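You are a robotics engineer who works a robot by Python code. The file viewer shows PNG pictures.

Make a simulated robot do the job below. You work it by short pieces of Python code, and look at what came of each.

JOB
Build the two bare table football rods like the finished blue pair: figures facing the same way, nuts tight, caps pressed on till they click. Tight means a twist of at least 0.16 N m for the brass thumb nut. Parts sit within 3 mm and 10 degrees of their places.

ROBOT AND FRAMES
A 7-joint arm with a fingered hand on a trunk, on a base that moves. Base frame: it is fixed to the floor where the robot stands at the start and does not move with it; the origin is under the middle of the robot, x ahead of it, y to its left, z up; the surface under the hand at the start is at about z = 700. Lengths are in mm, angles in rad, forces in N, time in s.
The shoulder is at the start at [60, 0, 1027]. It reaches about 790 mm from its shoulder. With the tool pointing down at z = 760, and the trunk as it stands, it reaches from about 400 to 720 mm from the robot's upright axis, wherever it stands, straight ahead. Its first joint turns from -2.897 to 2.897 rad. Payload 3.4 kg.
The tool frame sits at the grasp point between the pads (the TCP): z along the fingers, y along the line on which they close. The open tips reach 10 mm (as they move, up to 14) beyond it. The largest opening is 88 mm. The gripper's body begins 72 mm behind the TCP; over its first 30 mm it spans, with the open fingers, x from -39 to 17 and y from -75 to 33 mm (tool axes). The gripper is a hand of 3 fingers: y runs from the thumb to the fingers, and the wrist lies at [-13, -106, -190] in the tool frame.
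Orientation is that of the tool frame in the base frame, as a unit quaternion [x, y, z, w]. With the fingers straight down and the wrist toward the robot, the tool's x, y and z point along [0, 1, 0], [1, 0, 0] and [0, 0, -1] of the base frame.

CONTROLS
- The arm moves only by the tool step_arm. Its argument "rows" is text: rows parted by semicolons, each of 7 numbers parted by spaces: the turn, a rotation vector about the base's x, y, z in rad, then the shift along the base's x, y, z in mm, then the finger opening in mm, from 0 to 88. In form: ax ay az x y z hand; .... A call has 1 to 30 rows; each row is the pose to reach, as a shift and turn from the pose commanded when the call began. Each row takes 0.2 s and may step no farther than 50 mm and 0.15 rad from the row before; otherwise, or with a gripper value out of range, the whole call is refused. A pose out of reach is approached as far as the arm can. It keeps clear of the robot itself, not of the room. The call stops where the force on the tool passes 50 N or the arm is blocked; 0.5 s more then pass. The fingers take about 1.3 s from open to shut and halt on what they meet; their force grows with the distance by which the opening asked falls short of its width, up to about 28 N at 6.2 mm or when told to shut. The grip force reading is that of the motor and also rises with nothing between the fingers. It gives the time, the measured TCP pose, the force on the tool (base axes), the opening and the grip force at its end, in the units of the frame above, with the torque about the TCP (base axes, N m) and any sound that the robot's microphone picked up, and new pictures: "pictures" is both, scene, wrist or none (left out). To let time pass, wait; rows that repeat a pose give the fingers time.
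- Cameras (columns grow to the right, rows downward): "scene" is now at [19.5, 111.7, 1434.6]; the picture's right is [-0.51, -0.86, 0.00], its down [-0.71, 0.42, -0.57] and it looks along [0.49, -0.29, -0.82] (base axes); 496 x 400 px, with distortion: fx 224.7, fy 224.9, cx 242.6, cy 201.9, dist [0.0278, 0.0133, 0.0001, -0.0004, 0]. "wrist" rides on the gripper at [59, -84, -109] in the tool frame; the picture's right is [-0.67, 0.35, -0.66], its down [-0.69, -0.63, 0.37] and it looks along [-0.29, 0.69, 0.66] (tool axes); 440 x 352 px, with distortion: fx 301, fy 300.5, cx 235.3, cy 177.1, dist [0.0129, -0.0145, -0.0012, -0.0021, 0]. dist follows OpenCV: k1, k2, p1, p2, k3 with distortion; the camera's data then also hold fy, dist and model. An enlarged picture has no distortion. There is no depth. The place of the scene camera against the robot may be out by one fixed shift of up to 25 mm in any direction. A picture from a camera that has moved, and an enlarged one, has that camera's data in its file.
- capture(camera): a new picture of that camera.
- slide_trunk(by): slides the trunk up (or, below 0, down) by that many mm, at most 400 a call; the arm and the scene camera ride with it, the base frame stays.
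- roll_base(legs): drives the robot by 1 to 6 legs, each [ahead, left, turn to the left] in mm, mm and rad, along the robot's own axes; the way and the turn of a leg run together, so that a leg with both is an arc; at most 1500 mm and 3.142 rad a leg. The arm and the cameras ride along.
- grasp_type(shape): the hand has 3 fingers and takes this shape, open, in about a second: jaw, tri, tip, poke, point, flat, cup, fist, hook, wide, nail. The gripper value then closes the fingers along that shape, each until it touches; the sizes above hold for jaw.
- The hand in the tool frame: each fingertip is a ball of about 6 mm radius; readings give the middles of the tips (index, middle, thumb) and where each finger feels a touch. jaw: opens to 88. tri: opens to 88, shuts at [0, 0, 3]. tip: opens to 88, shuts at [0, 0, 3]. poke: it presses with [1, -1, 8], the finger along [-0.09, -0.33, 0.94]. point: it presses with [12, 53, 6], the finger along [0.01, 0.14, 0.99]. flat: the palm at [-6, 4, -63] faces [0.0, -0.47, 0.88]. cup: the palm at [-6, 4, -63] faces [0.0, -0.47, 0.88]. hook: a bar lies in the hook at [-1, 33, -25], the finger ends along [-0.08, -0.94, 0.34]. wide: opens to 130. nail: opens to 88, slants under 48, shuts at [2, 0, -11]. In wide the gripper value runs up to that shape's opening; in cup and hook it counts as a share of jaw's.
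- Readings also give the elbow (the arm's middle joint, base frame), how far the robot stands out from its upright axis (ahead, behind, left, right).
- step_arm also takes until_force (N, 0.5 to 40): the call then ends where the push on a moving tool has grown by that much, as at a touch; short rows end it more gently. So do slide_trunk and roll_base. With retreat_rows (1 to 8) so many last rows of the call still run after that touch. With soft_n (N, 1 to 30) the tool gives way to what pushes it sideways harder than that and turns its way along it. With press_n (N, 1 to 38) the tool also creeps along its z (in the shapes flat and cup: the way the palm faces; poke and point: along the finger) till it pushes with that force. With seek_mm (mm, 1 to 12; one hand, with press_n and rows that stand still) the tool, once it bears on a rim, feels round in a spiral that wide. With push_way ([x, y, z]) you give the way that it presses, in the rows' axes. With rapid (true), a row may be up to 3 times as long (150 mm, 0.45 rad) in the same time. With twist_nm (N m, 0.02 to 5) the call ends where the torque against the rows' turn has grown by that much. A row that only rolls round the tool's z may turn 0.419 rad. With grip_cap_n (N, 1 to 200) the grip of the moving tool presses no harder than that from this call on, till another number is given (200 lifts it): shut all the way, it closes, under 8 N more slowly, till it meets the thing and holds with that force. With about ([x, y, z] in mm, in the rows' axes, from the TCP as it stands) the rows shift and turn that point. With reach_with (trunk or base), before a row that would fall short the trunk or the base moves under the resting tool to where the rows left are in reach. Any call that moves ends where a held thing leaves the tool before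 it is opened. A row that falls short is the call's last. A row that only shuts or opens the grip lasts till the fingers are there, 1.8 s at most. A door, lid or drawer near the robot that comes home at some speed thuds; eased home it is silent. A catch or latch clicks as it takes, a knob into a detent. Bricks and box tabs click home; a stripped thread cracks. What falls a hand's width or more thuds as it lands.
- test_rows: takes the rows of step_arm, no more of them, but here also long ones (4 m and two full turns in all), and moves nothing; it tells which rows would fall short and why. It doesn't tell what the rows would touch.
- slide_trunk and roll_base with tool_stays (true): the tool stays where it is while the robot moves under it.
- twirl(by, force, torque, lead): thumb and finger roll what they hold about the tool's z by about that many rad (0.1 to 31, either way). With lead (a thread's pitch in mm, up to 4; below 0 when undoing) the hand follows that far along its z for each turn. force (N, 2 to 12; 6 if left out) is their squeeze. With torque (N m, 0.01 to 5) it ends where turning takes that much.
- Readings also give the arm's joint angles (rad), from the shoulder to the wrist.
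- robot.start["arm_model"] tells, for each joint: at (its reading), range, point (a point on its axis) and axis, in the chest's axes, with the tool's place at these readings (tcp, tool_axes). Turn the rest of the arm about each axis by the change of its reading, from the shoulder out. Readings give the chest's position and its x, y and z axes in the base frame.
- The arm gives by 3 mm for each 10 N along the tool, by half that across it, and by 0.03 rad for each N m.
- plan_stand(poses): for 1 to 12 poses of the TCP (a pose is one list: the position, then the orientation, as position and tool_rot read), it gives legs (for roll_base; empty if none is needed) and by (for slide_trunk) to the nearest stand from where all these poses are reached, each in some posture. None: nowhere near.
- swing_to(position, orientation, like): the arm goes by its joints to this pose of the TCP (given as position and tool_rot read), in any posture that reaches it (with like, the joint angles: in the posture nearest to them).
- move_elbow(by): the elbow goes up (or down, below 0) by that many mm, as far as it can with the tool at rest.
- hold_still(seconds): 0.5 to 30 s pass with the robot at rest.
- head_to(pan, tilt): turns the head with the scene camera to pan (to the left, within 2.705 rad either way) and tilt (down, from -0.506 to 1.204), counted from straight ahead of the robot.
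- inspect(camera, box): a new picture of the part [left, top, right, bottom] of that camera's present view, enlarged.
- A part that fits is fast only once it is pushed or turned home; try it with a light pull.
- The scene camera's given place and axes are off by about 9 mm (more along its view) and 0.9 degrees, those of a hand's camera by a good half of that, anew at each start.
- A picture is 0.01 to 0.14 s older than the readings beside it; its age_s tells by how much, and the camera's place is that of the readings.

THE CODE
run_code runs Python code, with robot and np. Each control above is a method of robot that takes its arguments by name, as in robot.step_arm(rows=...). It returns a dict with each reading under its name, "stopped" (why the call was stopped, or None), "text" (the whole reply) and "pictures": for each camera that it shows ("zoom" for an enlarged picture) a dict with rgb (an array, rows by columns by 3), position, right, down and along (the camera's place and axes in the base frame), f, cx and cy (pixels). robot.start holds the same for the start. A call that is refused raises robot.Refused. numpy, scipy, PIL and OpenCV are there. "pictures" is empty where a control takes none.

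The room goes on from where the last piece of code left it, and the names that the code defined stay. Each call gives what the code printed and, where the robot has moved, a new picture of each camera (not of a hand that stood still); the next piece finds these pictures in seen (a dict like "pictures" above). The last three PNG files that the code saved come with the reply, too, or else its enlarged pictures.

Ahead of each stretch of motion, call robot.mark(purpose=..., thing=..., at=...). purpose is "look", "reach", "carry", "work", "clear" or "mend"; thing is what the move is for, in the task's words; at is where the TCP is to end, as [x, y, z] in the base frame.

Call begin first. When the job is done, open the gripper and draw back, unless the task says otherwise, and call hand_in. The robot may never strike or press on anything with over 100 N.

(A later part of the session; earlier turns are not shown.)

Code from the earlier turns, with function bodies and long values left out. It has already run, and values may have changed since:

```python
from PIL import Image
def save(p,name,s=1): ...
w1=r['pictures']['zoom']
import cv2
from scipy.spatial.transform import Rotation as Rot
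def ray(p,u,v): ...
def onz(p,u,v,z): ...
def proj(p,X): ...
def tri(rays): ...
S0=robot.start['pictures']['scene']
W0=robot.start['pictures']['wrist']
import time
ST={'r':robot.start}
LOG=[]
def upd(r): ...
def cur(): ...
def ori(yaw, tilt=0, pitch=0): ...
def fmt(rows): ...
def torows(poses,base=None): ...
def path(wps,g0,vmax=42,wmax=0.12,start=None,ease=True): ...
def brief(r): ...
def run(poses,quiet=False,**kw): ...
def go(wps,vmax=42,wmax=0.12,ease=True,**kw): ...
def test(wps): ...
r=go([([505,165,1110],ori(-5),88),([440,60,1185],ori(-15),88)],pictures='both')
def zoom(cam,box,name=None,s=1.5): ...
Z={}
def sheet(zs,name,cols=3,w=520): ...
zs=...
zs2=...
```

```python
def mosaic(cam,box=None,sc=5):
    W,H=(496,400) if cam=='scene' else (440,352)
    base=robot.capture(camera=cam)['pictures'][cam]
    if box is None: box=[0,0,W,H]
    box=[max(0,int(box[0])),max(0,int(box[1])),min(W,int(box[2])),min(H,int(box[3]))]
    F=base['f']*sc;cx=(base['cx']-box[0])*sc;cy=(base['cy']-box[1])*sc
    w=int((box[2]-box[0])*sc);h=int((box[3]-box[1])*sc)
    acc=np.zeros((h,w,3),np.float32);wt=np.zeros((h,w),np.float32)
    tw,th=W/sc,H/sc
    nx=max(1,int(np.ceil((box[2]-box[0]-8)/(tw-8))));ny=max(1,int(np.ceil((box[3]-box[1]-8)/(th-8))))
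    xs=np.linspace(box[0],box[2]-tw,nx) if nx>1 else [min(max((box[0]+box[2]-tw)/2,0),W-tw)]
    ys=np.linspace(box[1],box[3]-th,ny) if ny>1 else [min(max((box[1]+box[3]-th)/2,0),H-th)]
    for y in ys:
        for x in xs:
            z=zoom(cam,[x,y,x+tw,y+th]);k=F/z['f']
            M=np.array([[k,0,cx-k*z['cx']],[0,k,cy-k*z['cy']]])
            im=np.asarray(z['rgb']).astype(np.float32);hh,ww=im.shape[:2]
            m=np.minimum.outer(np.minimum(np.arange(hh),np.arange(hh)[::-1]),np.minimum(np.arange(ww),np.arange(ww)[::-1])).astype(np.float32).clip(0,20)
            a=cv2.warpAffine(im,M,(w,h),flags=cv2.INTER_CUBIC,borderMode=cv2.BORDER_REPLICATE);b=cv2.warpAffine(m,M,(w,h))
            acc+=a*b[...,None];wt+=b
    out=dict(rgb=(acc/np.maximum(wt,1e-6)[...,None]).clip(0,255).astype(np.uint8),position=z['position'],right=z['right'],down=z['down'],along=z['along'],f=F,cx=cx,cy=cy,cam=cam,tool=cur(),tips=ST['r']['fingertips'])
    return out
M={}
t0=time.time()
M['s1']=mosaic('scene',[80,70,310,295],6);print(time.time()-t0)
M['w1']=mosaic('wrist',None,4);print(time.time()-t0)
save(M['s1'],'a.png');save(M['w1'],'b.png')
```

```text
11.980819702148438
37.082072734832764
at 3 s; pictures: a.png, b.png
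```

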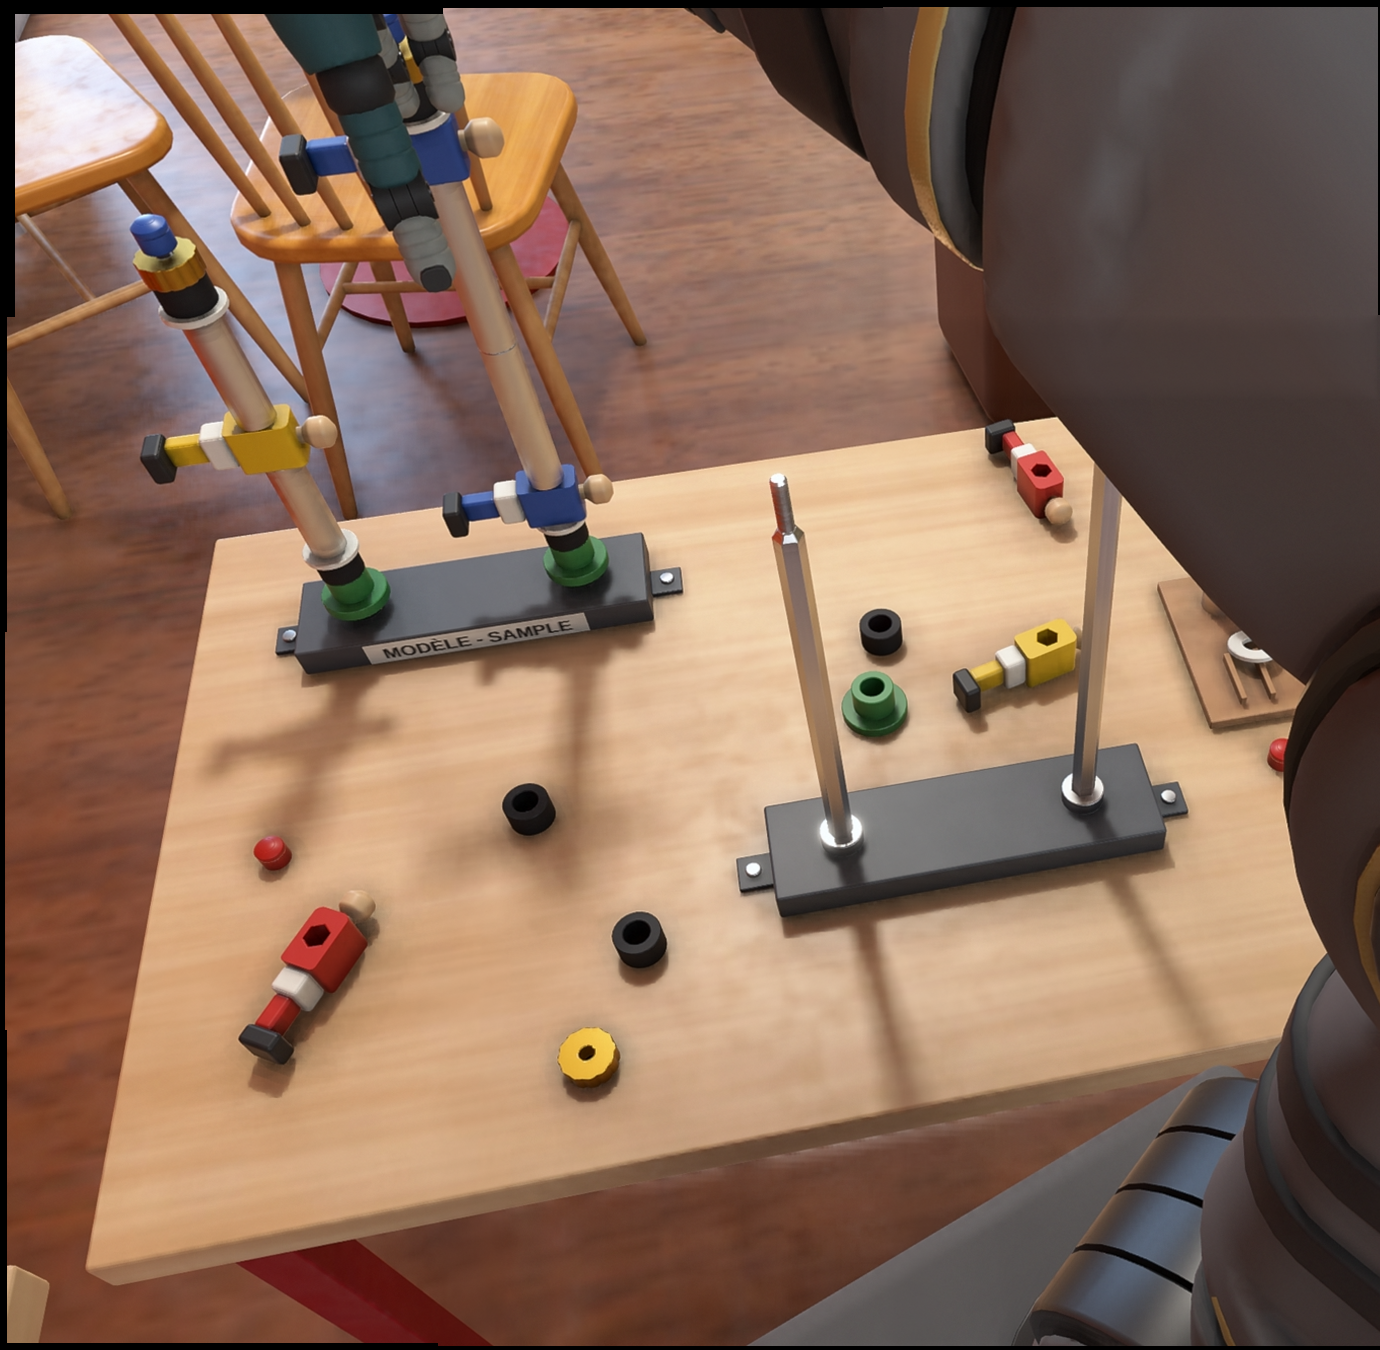

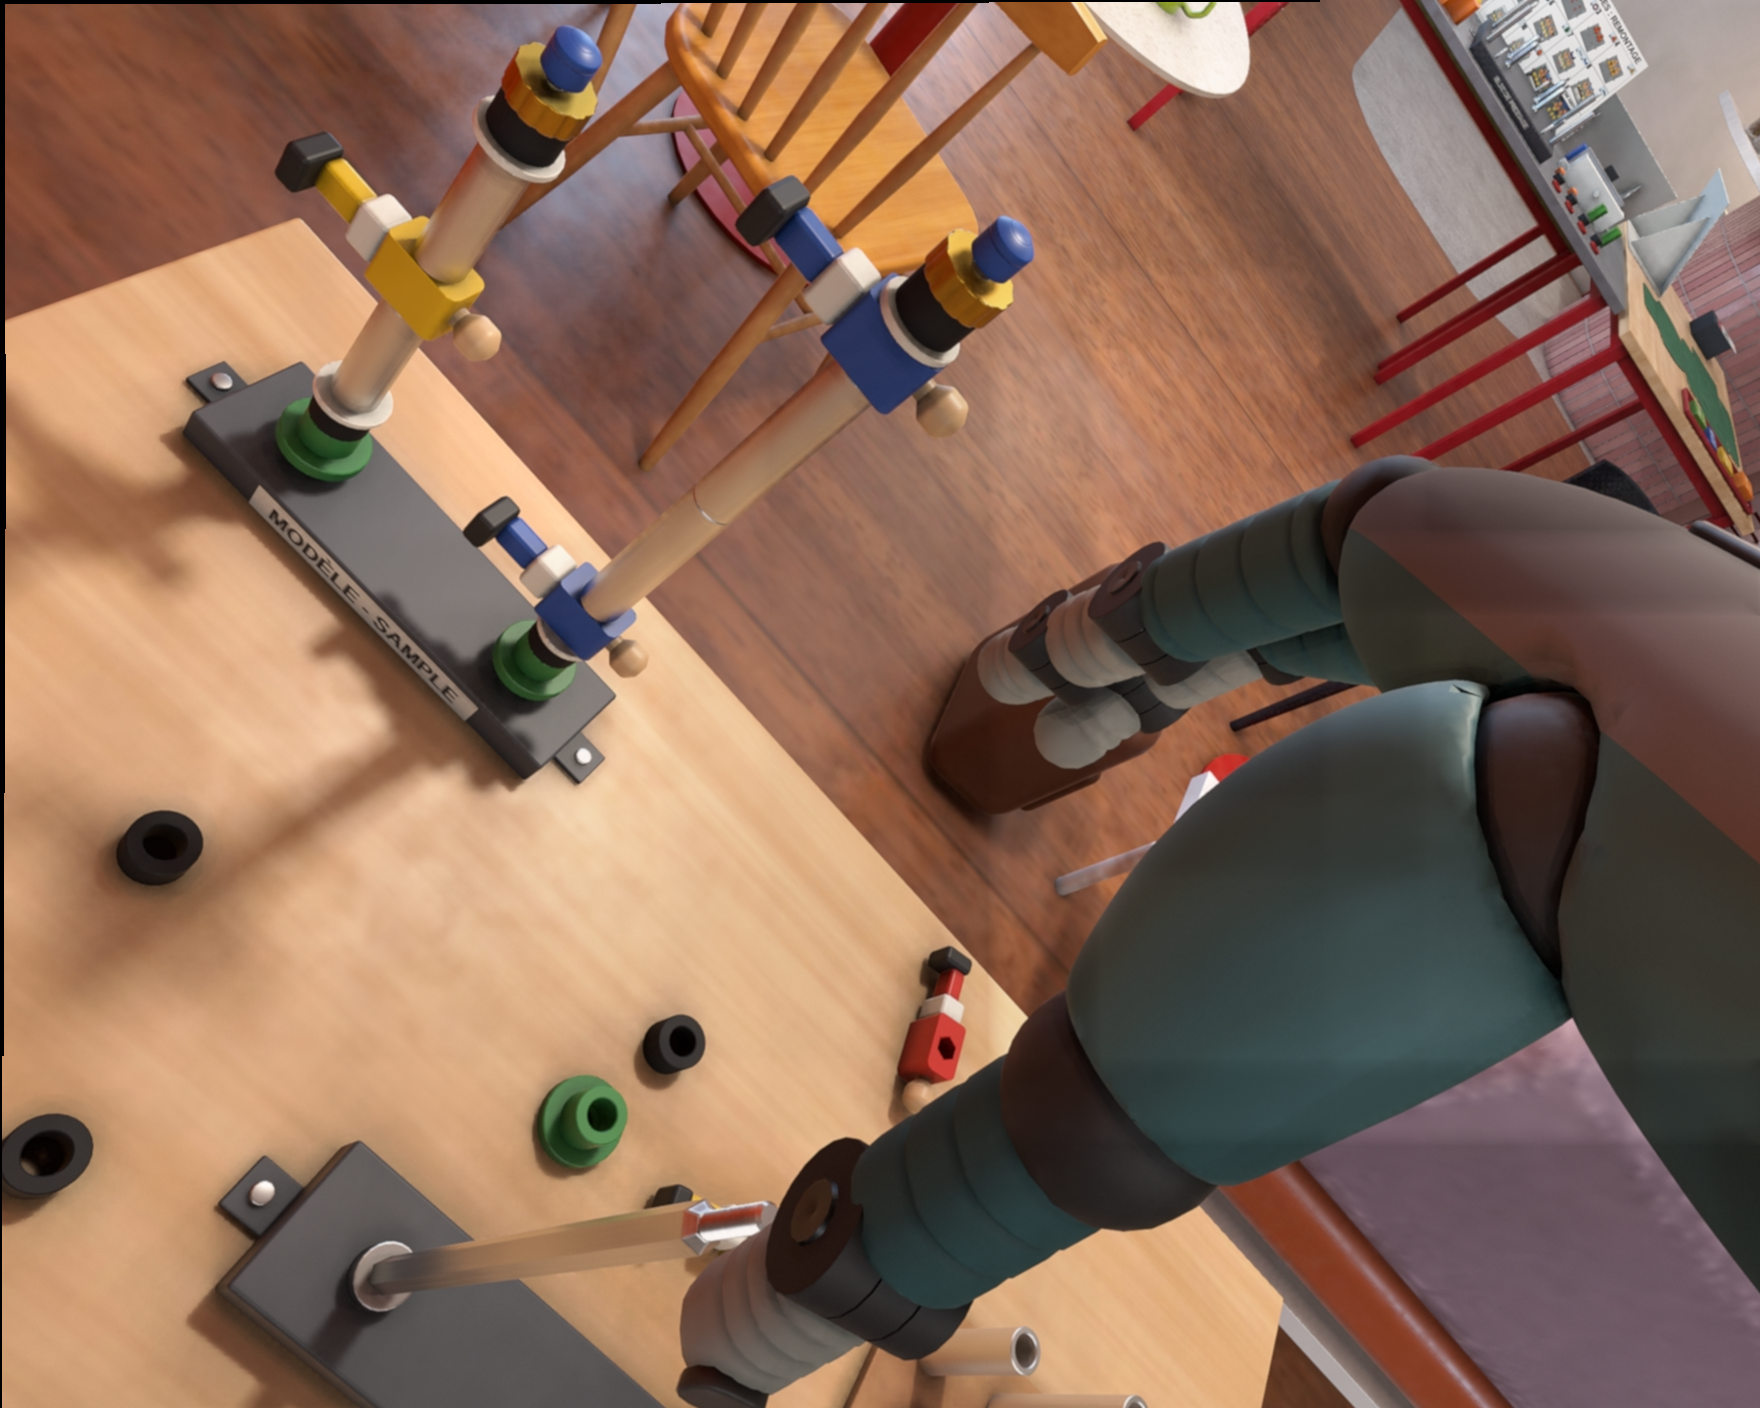

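```python
r=go([([310,-200,1175],ori(-15,15),70)],pictures='both')
print(r['joint angles'],r['elbow'])
M['w2']=mosaic('wrist',None,4)
M['s2']=mosaic('scene',[80,40,400,295],5)
save(M['s2'],'a.png');save(M['w2'],'b.png')
```

```text
t 5.7 pos [310.9, -203.1, 1173.0] F [0.8, 0.1, -0.5] T [0.01, -0.01, -0.03] w 70.6 ff 0.1 stop None
    ["joints allow a turn about the tool's z of: [2.094, -1.571]"]
[-0.391, -0.627, -0.89, 1.731, -0.098, 1.236, -0.188] [-56.3, -74.8, 1251.1]
at 6 s; pictures: scene, wrist, a.png, b.png
```

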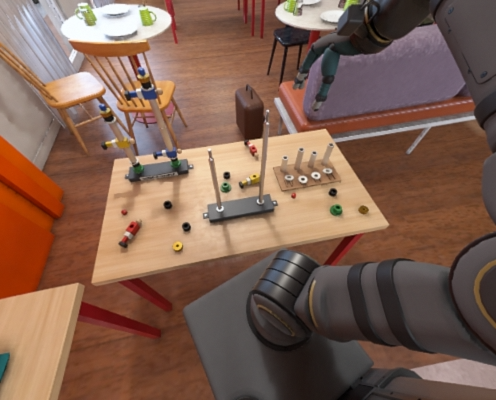

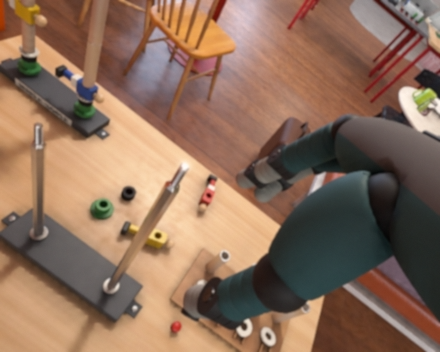

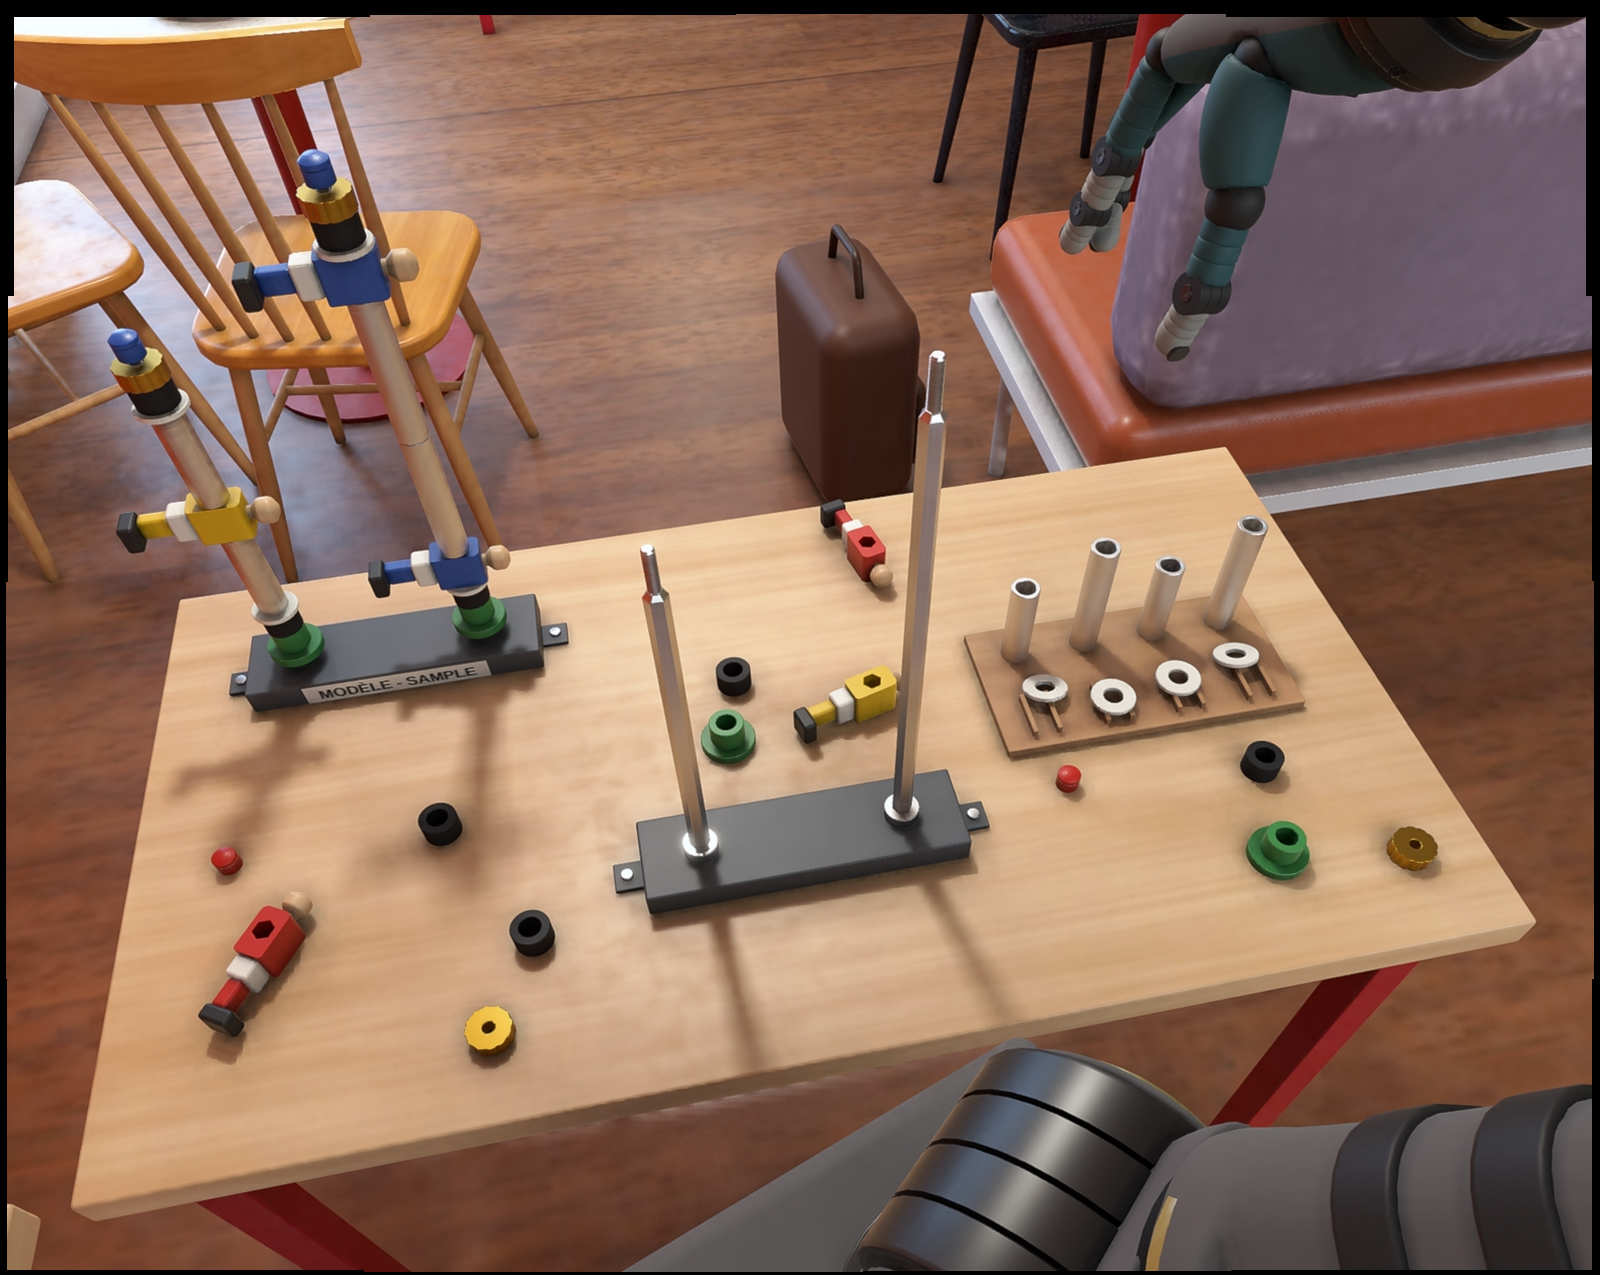

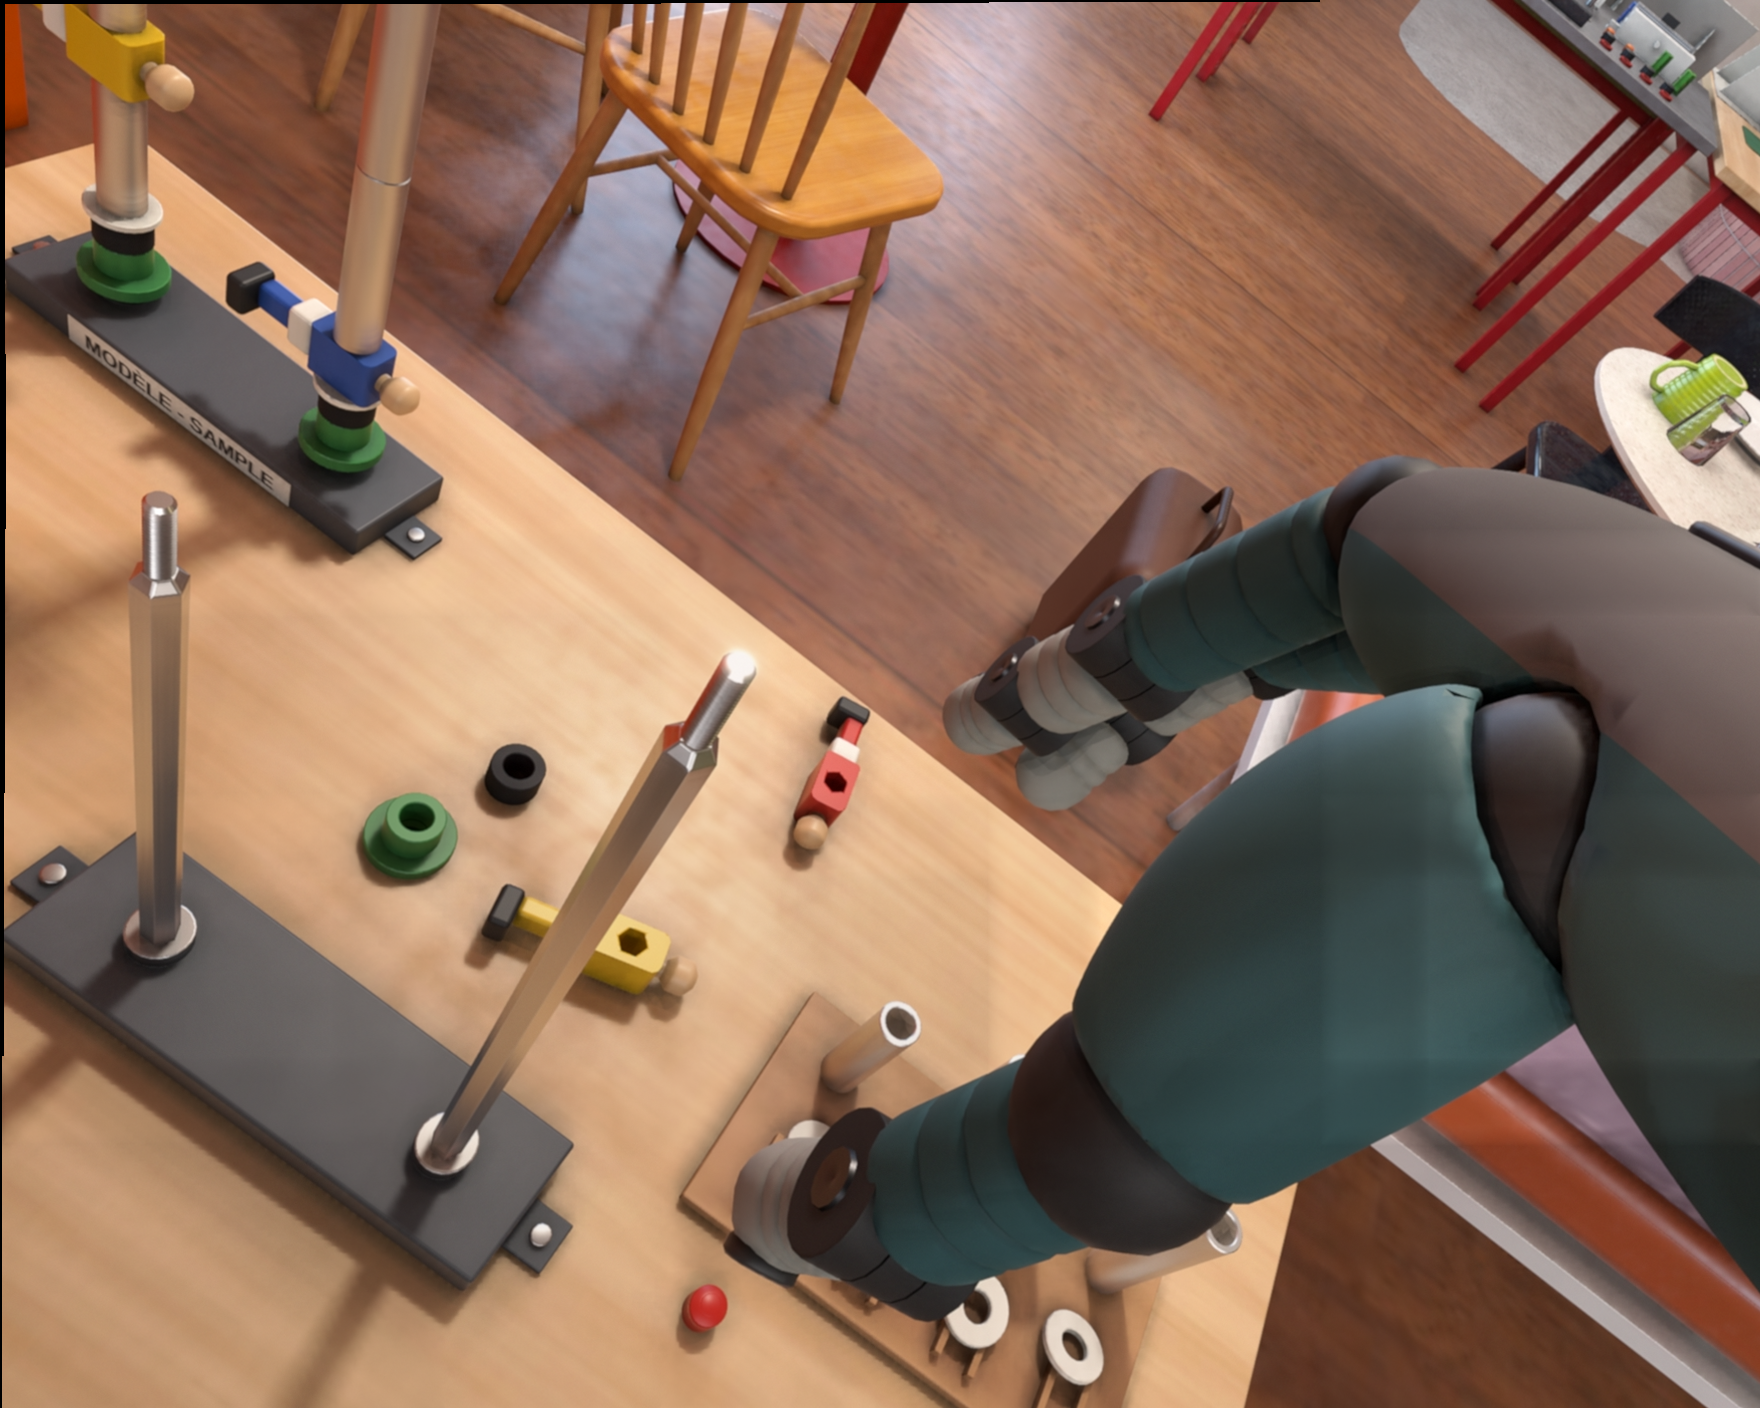

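```python
from scipy.optimize import least_squares
M['w0']=dict(W0,cam='wrist');M['w0z']=dict(w1,cam='wrist')
OBS={
's2':dict(mL=(241,679),mR=(555,632),bL=(627,874),bR=(973,813),A=(437,818),B=(531,927),C=(733,669),g1=(726,722),r2=(867,542),ye=(873,681),r1=(262,930),hy=(265,510),hl=(497,557),hh=(402,264),hr2=(881,576),hr1=(297,907),RS=(647,550),RT=(937,356),t1=(1025,587),wa3=(1178,677),wa4=(1236,654),cor=(180,600)),
's1':dict(mL=(289,635),mR=(667,578),bL=(753,869),bR=(1168,797),A=(526,801),B=(637,933),C=(881,623),g1=(872,686),r2=(1041,470),ye=(1047,637),r1=(316,935),hy=(320,432),hl=(598,489),hh=(484,137),cor=(217,541),RS=(779,481)),
'w1':dict(mL=(222,381),mR=(584,756),bL=(262,1193),A=(165,843),B=(44,1154),C=(682,1041),g1=(602,1114),r2=(947,1047),hy=(477,338),hl=(629,657),hh=(942,410),cor=(299,219),t1=(1024,1350)),
'w2':dict(mR=(416,535),bL=(52,874),bR=(541,1235),C=(519,766),g1=(418,815),r2=(835,782),ye=(633,942),hr2=(811,832),hy=(170,88),hl=(399,395),RS=(159,503),RT=(739,665),t1=(900,1023),wa3=(978,1310),wa4=(1074,1345),cor=(147,146)),
'w0z':dict(mL=(78/2,420/2),hy=(419/2,416/2),cor=(140/2,285/2)),
'w0':dict(r1=(51,231),hr1=(82,234.5),A=(167.5,281.5)),
}
CAL={'wrist':np.zeros(6),'scene':np.zeros(6)}
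def camR(p):
    A=np.array([p['right'],p['down'],p['along']],float).T;U,_,Vt=np.linalg.svd(A);return U@Vt
def fix(p,c=None,e=None):
    c=CAL[p['cam']] if c is None else c
    if e is not None: c=c+e
    A=camR(p);B=A@Rot.from_rotvec(c[3:]).as_matrix()
    q=dict(p);q['position']=np.array(p['position'],float)+A@c[:3];q['right'],q['down'],q['along']=B[:,0],B[:,1],B[:,2]
    return q
def ba(OBS,extra=None,verbose=True,ws=(0.3,0.001)):
    views=list(OBS);names=sorted({n for v in OBS.values() for n in v if sum(n in o for o in OBS.values())>1})
    X0=[]
    for n in names:
        X0.append(tri([ray(fix(M[v]),*OBS[v][n]) for v in views if n in OBS[v]])[0])
    x0=np.r_[CAL['wrist'],CAL['scene'],np.zeros(6*len(views)),np.ravel(X0)]
    def res(x,det=False):
        cw,cs=x[:6],x[6:12];E=x[12:12+6*len(views)].reshape(-1,6);X=x[12+6*len(views):].reshape(-1,3);out=[];D={}
        for i,v in enumerate(views):
            q=fix(M[v],cw if M[v]['cam']=='wrist' else cs,E[i]);ns=[n for n in OBS[v] if n in names]
            d=np.atleast_2d(proj(q,X[[names.index(n) for n in ns]]))-np.array([OBS[v][n] for n in ns]);D[v]=dict(zip(ns,d.round(1).tolist()))
            out.append(d.ravel()/(1.0 if q['f']>600 else 0.7))
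            k=1 if M[v]['cam']=='wrist' else 0.7
            out.append(np.r_[E[i,:3]/ws[0]/k,E[i,3:]/ws[1]/k])
        out.append(np.r_[cw[:3]/4,cw[3:]/0.008,cs[:3]/15,cs[3:]/0.015])
        if extra: out.append(extra(dict(zip(names,X)),cw,cs))
        return D if det else np.concatenate(out)
    s=least_squares(res,x0,loss='soft_l1',f_scale=2,x_scale='jac');x=s.x
    CAL['wrist']=x[:6];CAL['scene']=x[6:12];X=dict(zip(names,x[12+6*len(views):].reshape(-1,3)))
    C=np.linalg.pinv(s.jac.T@s.jac);sd=np.sqrt(np.diag(C))
    if verbose:
        print('cost',s.cost,'wrist',x[:3],np.degrees(x[3:6]).round(2).tolist(),'sd',sd[:3],'scene',x[6:9],np.degrees(x[9:12]).round(2).tolist(),'sd',sd[6:9])
        for v,d in res(x,True).items(): print(v,{k:e for k,e in d.items() if np.hypot(*e)>2})
        for i,n in enumerate(names): print(n,X[n],sd[12+6*len(views)+3*i:][:3])
    return X,dict(zip(views,x[12:12+6*len(views)].reshape(-1,6)))
LM,EE=ba(OBS)
zs=[zoom('scene',b) for b in ([272,160,312,192],[302,155,342,187],[272,135,312,167],[280,180,312,205],[320,180,375,222],[108,200,140,225])]
sheet(zs,'a.png')
```

```text
cost 37.83597048530795 wrist [ 0.  -1.4 -2.5] [-0.12, 0.09, 0.03] sd [3.6 3.3 3.5] scene [ 0.5 12.5 19.2] [0.37, -0.72, 0.8] sd [3.8 4.  3.8]
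s2 {'cor': [1.5, 1.8]}
s1 {}
w1 {'cor': [3.7, -1.3]}
w2 {'cor': [-0.9, -2.7]}
w0z {}
w0 {}
A [582.  117.4 717.4] [4.2 3.  3.4]
B [456.7  94.5 719.2] [4.  3.  3.2]
C [ 595.8 -144.1  717.6] [4.7 3.2 3.2]
RS [ 451.2  -39.7 1007.6] [3.6 3.3 3.2]
RT [ 402.7 -182.6 1096.4] [3.7 3.3 3.5]
bL [468.1  15.4 707.9] [4.1 3.  3. ]
bR [ 380.3 -234.2  704.2] [4.2 3.2 3.4]
cor [966.4 235.  682.8] [6.2 3.6 4.3]
g1 [ 543.3 -110.   726. ] [4.4 3.2 3.1]
hh [ 736.   -14.1 1036.5] [4.6 3.7 3.8]
hl [734.9 -12.8 796.4] [4.7 3.4 3.4]
hr1 [564.7 230.6 714.5] [4.3 3.  4.4]
hr2 [ 627.6 -310.4  712.3] [5.8 3.7 5. ]
hy [785.4 127.7 871.3] [4.5 3.4 3.5]
mL [816.5 210.6 704.5] [5.4 3.3 4.2]
mR [725.6 -38.4 705.8] [5.  3.3 3.5]
r1 [543.4 253.9 733.8] [4.1 3.  3.9]
r2 [ 656.3 -313.5  728.7] [5.3 3.5 3.5]
t1 [ 495.4 -357.8  781.6] [4.7 3.5 3.3]
wa3 [ 395.9 -449.2  716.7] [4.7 4.  4.8]
wa4 [ 392.7 -507.9  713.6] [4.9 4.5 5.1]
ye [ 515.8 -229.   729.3] [4.6 3.3 3.6]
at 6 s; pictures: a.png
```

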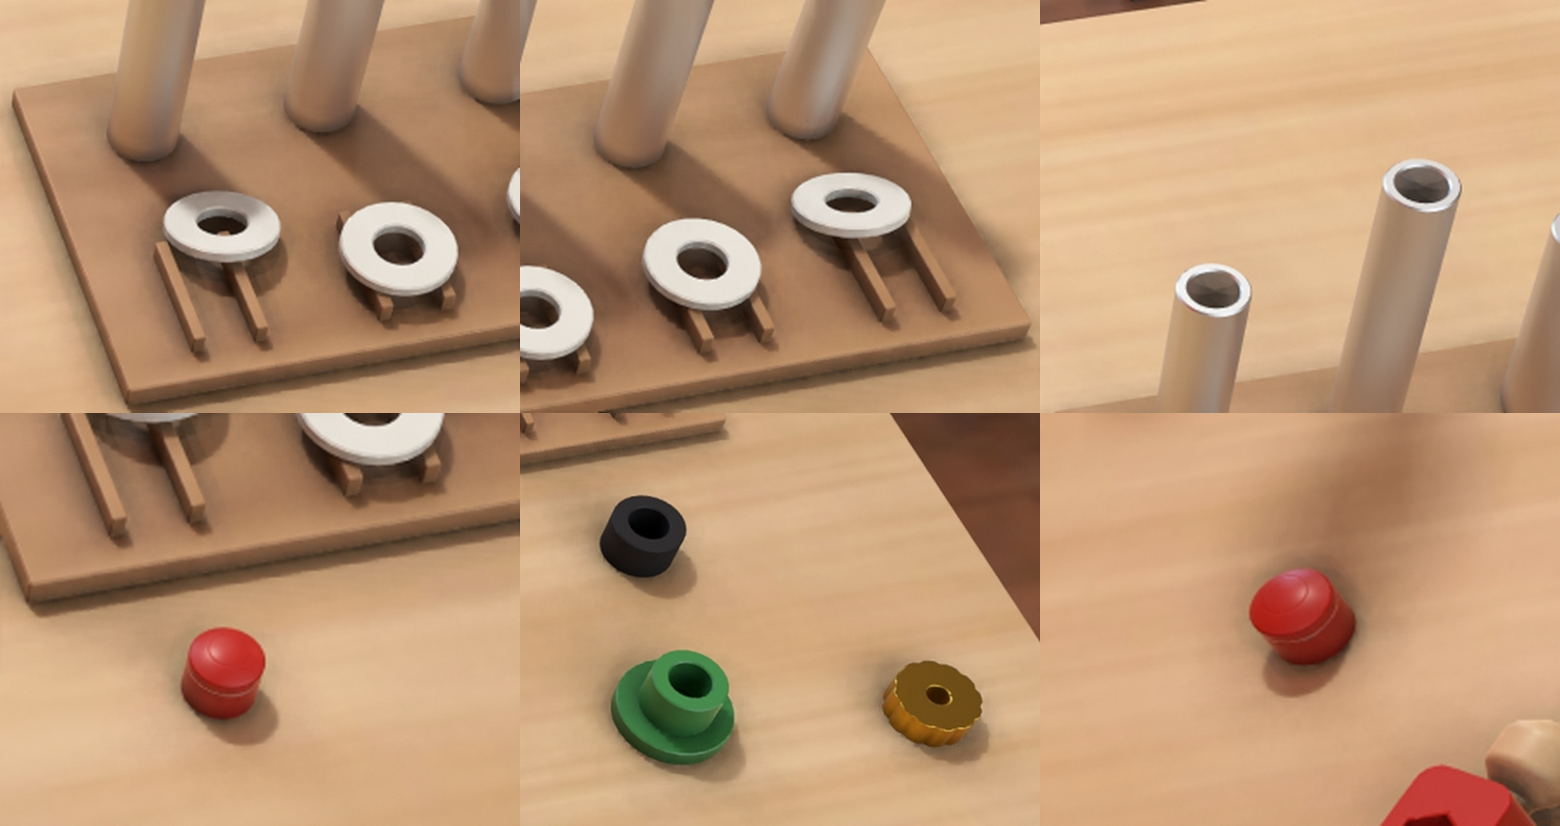

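```python
AM=robot.start['arm_model'];q_at=np.array(AM['at']);AX=np.array(AM['axis']);AX/=np.linalg.norm(AX,axis=1)[:,None];PT=np.array(AM['point']);RNG=np.array(AM['range'])
TCP0=np.array(AM['tcp']);TA=np.array(AM['tool_axes']).T;U,_,Vt=np.linalg.svd(TA);TA=U@Vt
def rodr(a,t):
    K=np.array([[0,-a[2],a[1]],[a[2],0,-a[0]],[-a[1],a[0],0]]);return np.eye(3)+np.sin(t)*K+(1-np.cos(t))*K@K
def chest(r=None):
    r=r or ST['r'];return np.array(r['chest position'],float),np.array(r['chest axes'],float).T
def fk(q,ch=None):
    c,C=ch if ch is not None else chest()
    R=C.copy();t=c.copy();P=[];A=[]
    for i in range(7):
        P.append(R@PT[i]+t);A.append(R@AX[i])
        Ri=rodr(AX[i],q[i]-q_at[i]);t=t+R@(PT[i]-Ri@PT[i]);R=R@Ri
    return R@TCP0+t,R@TA,np.array(P),np.array(A)
for r in [robot.start]+LOG:
    p,R,P,A=fk(r['joint angles'],chest(r));print(p,r['position'],np.degrees((Rot.from_matrix(R)*Rot.from_quat(r['tool_rot']).inv()).as_rotvec()),P[3],r['elbow'])
p,R,P,A=fk(q_at,(np.zeros(3),np.eye(3)))
print('joint points in tool frame',(P-p)@R,(A@R).round(2).tolist())
print(np.linalg.norm(np.diff(PT,axis=0),axis=1))
def ik_step(q,p,R,ch=None,W=np.ones(7),it=30,k0=0,qr=None):
    q=np.array(q,float)
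    for _ in range(it):
        pp,RR,P,A=fk(q,ch);e=np.r_[(p-pp)/1000,Rot.from_matrix(R@RR.T).as_rotvec()*0.3]
        if np.linalg.norm(e)<1e-5: break
        J=np.vstack([np.cross(A,(pp-P)/1000).T,A.T*0.3]);Wi=1/W
        dq=Wi*(J.T@np.linalg.solve((J*Wi)@J.T+1e-5*np.eye(6),e))
        q=np.clip(q+dq*min(1,0.2/np.abs(dq).max()),RNG[:,0],RNG[:,1])
    return q,np.linalg.norm(e)*1000
def sim(q,poses,ch=None):
    out=[]
    for p,R,g in poses:
        q,e=ik_step(q,np.array(p),R.as_matrix(),ch);out.append((q,e))
    return out
s0=(np.array(robot.start['position']),Rot.from_quat(robot.start['tool_rot']))
o=sim(robot.start['joint angles'],path([([505,165,1110],ori(-5),88),([440,60,1185],ori(-15),88)],88,start=s0));print(o[-1][0].round(3).tolist(),LOG[0]['joint angles'])
s1=(np.array(LOG[0]['position']),Rot.from_quat(LOG[0]['tool_rot']))
o=sim(LOG[0]['joint angles'],path([([310,-200,1175],ori(-15,15),70)],88,start=s1));print(o[-1][0].round(3).tolist(),LOG[1]['joint angles'])
def extra(X,cw,cs):
    def same(ns,s): z=np.array([X[n][2] for n in ns]);return (z-z.mean())/s
    return np.r_[same(['A','B','C'],0.2),same(['bL','bR','mL','mR'],0.2),same(['r1','r2','ye'],0.2),same(['hr1','hr2'],0.2)]
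for v in OBS.values(): v.pop('cor',None)
LM,EE=ba(OBS,extra)
for v in EE: print(v,EE[v][:3],np.degrees(EE[v][3:]).round(2).tolist())
```

```text
[525.  192.2 945.2] [524.1, 194.2, 946.7] [ 0.1 -0.1  0. ] [ 162.4   55.  1262.4] [160.6, 56.4, 1263.3]
[ 441.7   57.4 1184.9] [440.2, 59.2, 1185.2] [0.2 0.1 0.1] [  46.8   -9.1 1288.8] [46.8, -8.5, 1288.7]
[ 310.1 -203.8 1173. ] [310.9, -203.1, 1173.0] [ 0.1 -0.1 -0.1] [ -55.9  -77.4 1250.3] [-56.3, -74.8, 1251.1]
joint points in tool frame [[-192.6 -464.3   72.2]
 [-192.7 -464.3  -81.3]
 [-180.3 -442.5 -155.4]
 [-137.4 -362.6 -317.1]
 [ -92.  -270.  -296.5]
 [ -12.7 -105.9 -189.8]
 [ -12.7  -63.8 -133.9]] [[0.0, 0.0, 1.0], [0.87, -0.49, 0.0], [0.16, 0.28, -0.95], [0.9, -0.44, 0.02], [0.38, 0.78, 0.5], [0.64, -0.61, 0.46], [0.0, 0.6, 0.8]]
[153.5  78.2 185.4 105.1 211.2  70. ]
[-0.384, -0.188, -0.093, 1.591, -0.364, 1.19, 0.59] [-0.37, -0.19, -0.091, 1.592, -0.358, 1.185, 0.574]
[-0.38, -0.633, -0.864, 1.739, -0.109, 1.234, -0.172] [-0.391, -0.627, -0.89, 1.731, -0.098, 1.236, -0.188]
cost 20.75722358085988 wrist [-1.3  0.1 -3.4] [0.1, 0.31, -0.22] sd [3.5 3.2 3.5] scene [ 4.4 16.2 19.1] [0.69, -0.89, 0.55] sd [3.6 3.7 3.9]
s2 {}
s1 {}
w1 {}
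w2 {}
w0z {}
w0 {}
A [581.4 116.5 717.7] [4.2 3.  2.9]
B [456.5  92.9 717.7] [3.8 2.9 2.9]
C [ 596.8 -145.4  717.7] [4.5 3.2 2.9]
RS [ 449.2  -40.4 1008.4] [3.6 3.2 3.2]
RT [ 399.9 -182.1 1098.6] [3.7 3.2 3.5]
bL [468.4  13.7 706.5] [3.9 2.9 2.9]
bR [ 380.6 -235.8  706.5] [3.9 3.  2.9]
g1 [ 544.  -111.3  726.1] [4.3 3.1 3. ]
hh [ 736.2  -13.5 1036.9] [4.5 3.7 3.6]
hl [735.4 -13.  796.6] [4.6 3.3 3.2]
hr1 [564.4 229.8 713.2] [4.3 3.  3.7]
hr2 [ 629.4 -311.9  713.2] [5.2 3.5 3.7]
hy [784.9 128.1 871.6] [4.5 3.4 3.3]
mL [814.4 210.6 706.5] [5.1 3.2 2.9]
mR [726.2 -39.1 706.5] [4.8 3.3 2.9]
r1 [543.7 253.4 730.6] [4.  3.  3.1]
r2 [ 657.7 -314.4  730.6] [5.  3.4 3.1]
t1 [ 496.9 -359.4  782.6] [4.5 3.3 3.2]
wa3 [ 397.3 -450.8  718.8] [4.5 3.8 4.5]
wa4 [ 394.3 -509.6  715.9] [4.6 4.2 4.8]
ye [ 516.4 -230.4  730.6] [4.3 3.1 3.1]
s2 [0. 0. 0.] [-0.0, 0.0, 0.01]
s1 [-0. -0. -0.] [0.0, -0.01, -0.01]
w1 [ 0.1 -0.2  0. ] [0.07, 0.03, 0.03]
w2 [-0.1  0.1 -0. ] [-0.02, -0.02, -0.03]
w0z [-0.   0.1  0. ] [-0.03, -0.0, 0.0]
w0 [-0.   0.  -0.1] [-0.01, -0.0, -0.0]
at 6 s; pictures: none, as the robot has not moved
```

```python
def seg(a,b,ra,rb,n): return [(np.array(a,float)*(1-t)+np.array(b,float)*t,ra*(1-t)+rb*t) for t in np.linspace(0,1,n)]
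def hand_spheres(g=40):
    h=g/2+6
    S=seg([-13,-106,-190],[-13,-64,-134],50,42,3)+seg([-13,-55,-120],[-8,-8,-88],38,30,3)
    S+=seg([5,15,-80],[5,h+10,-35],14,10,4)+seg([5,h+10,-35],[5,h,2],10,7,4)+seg([-12,15,-80],[-12,h+10,-35],14,10,4)+seg([-12,h+10,-35],[-9,h,2],10,7,4)
    S+=seg([0,-45,-90],[0,-h-8,-40],18,12,4)+seg([0,-h-8,-40],[0,-h,1],12,7,4)
    S+=seg([62,-92,-117],[20,-80,-140],24,14,3)
    return np.array([s[0] for s in S]),np.array([s[1] for s in S])
def spheres(q,ch=None,g=40):
    p,R,P,A=fk(q,ch);C,Rr=hand_spheres(g)
    S=seg(P[1],P[3],58,62,6)+seg(P[3],P[4],66,54,3)+seg(P[4],P[5],54,46,8)
    return np.vstack([np.array([s[0] for s in S]),C@R.T+p]),np.r_[[s[1] for s in S],Rr]
def overlay_arm(pic,r,s=3,g=40):
    pic=dict(pic,cam='scene');q=fix(pic);im=cv2.resize(np.asarray(pic['rgb']).astype(np.uint8),None,fx=s,fy=s,interpolation=cv2.INTER_CUBIC)
    C,Rr=spheres(r['joint angles'],chest(r),g)
    for c,rr in list(zip(C,Rr))[6:]:
        d=c-q['position'];n=np.linalg.norm(d);d/=n;e1=np.cross(d,[0,0,1]);e1/=np.linalg.norm(e1);e2=np.cross(d,e1);a=np.linspace(0,6.283,40)[:,None]
        if n<rr*1.5: continue
        pts=(proj(q,c+rr*(np.cos(a)*e1+np.sin(a)*e2)/np.sqrt(1-(rr/n)**2))+.5)*s
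        if np.abs(pts).max()<1e4: cv2.polylines(im,[pts.astype(np.int32)],True,(0,255,0),1)
    return im
save(overlay_arm(S0,robot.start,g=88)[100:800,100:900],'a.png');save(overlay_arm(LOG[0]['pictures']['scene'],LOG[0],g=88)[:600,:1100],'b.png');save(overlay_arm(LOG[1]['pictures']['scene'],LOG[1],g=70)[:600,800:],'c.png')
```

```text
at 6 s; pictures: a.png, b.png, c.png
```

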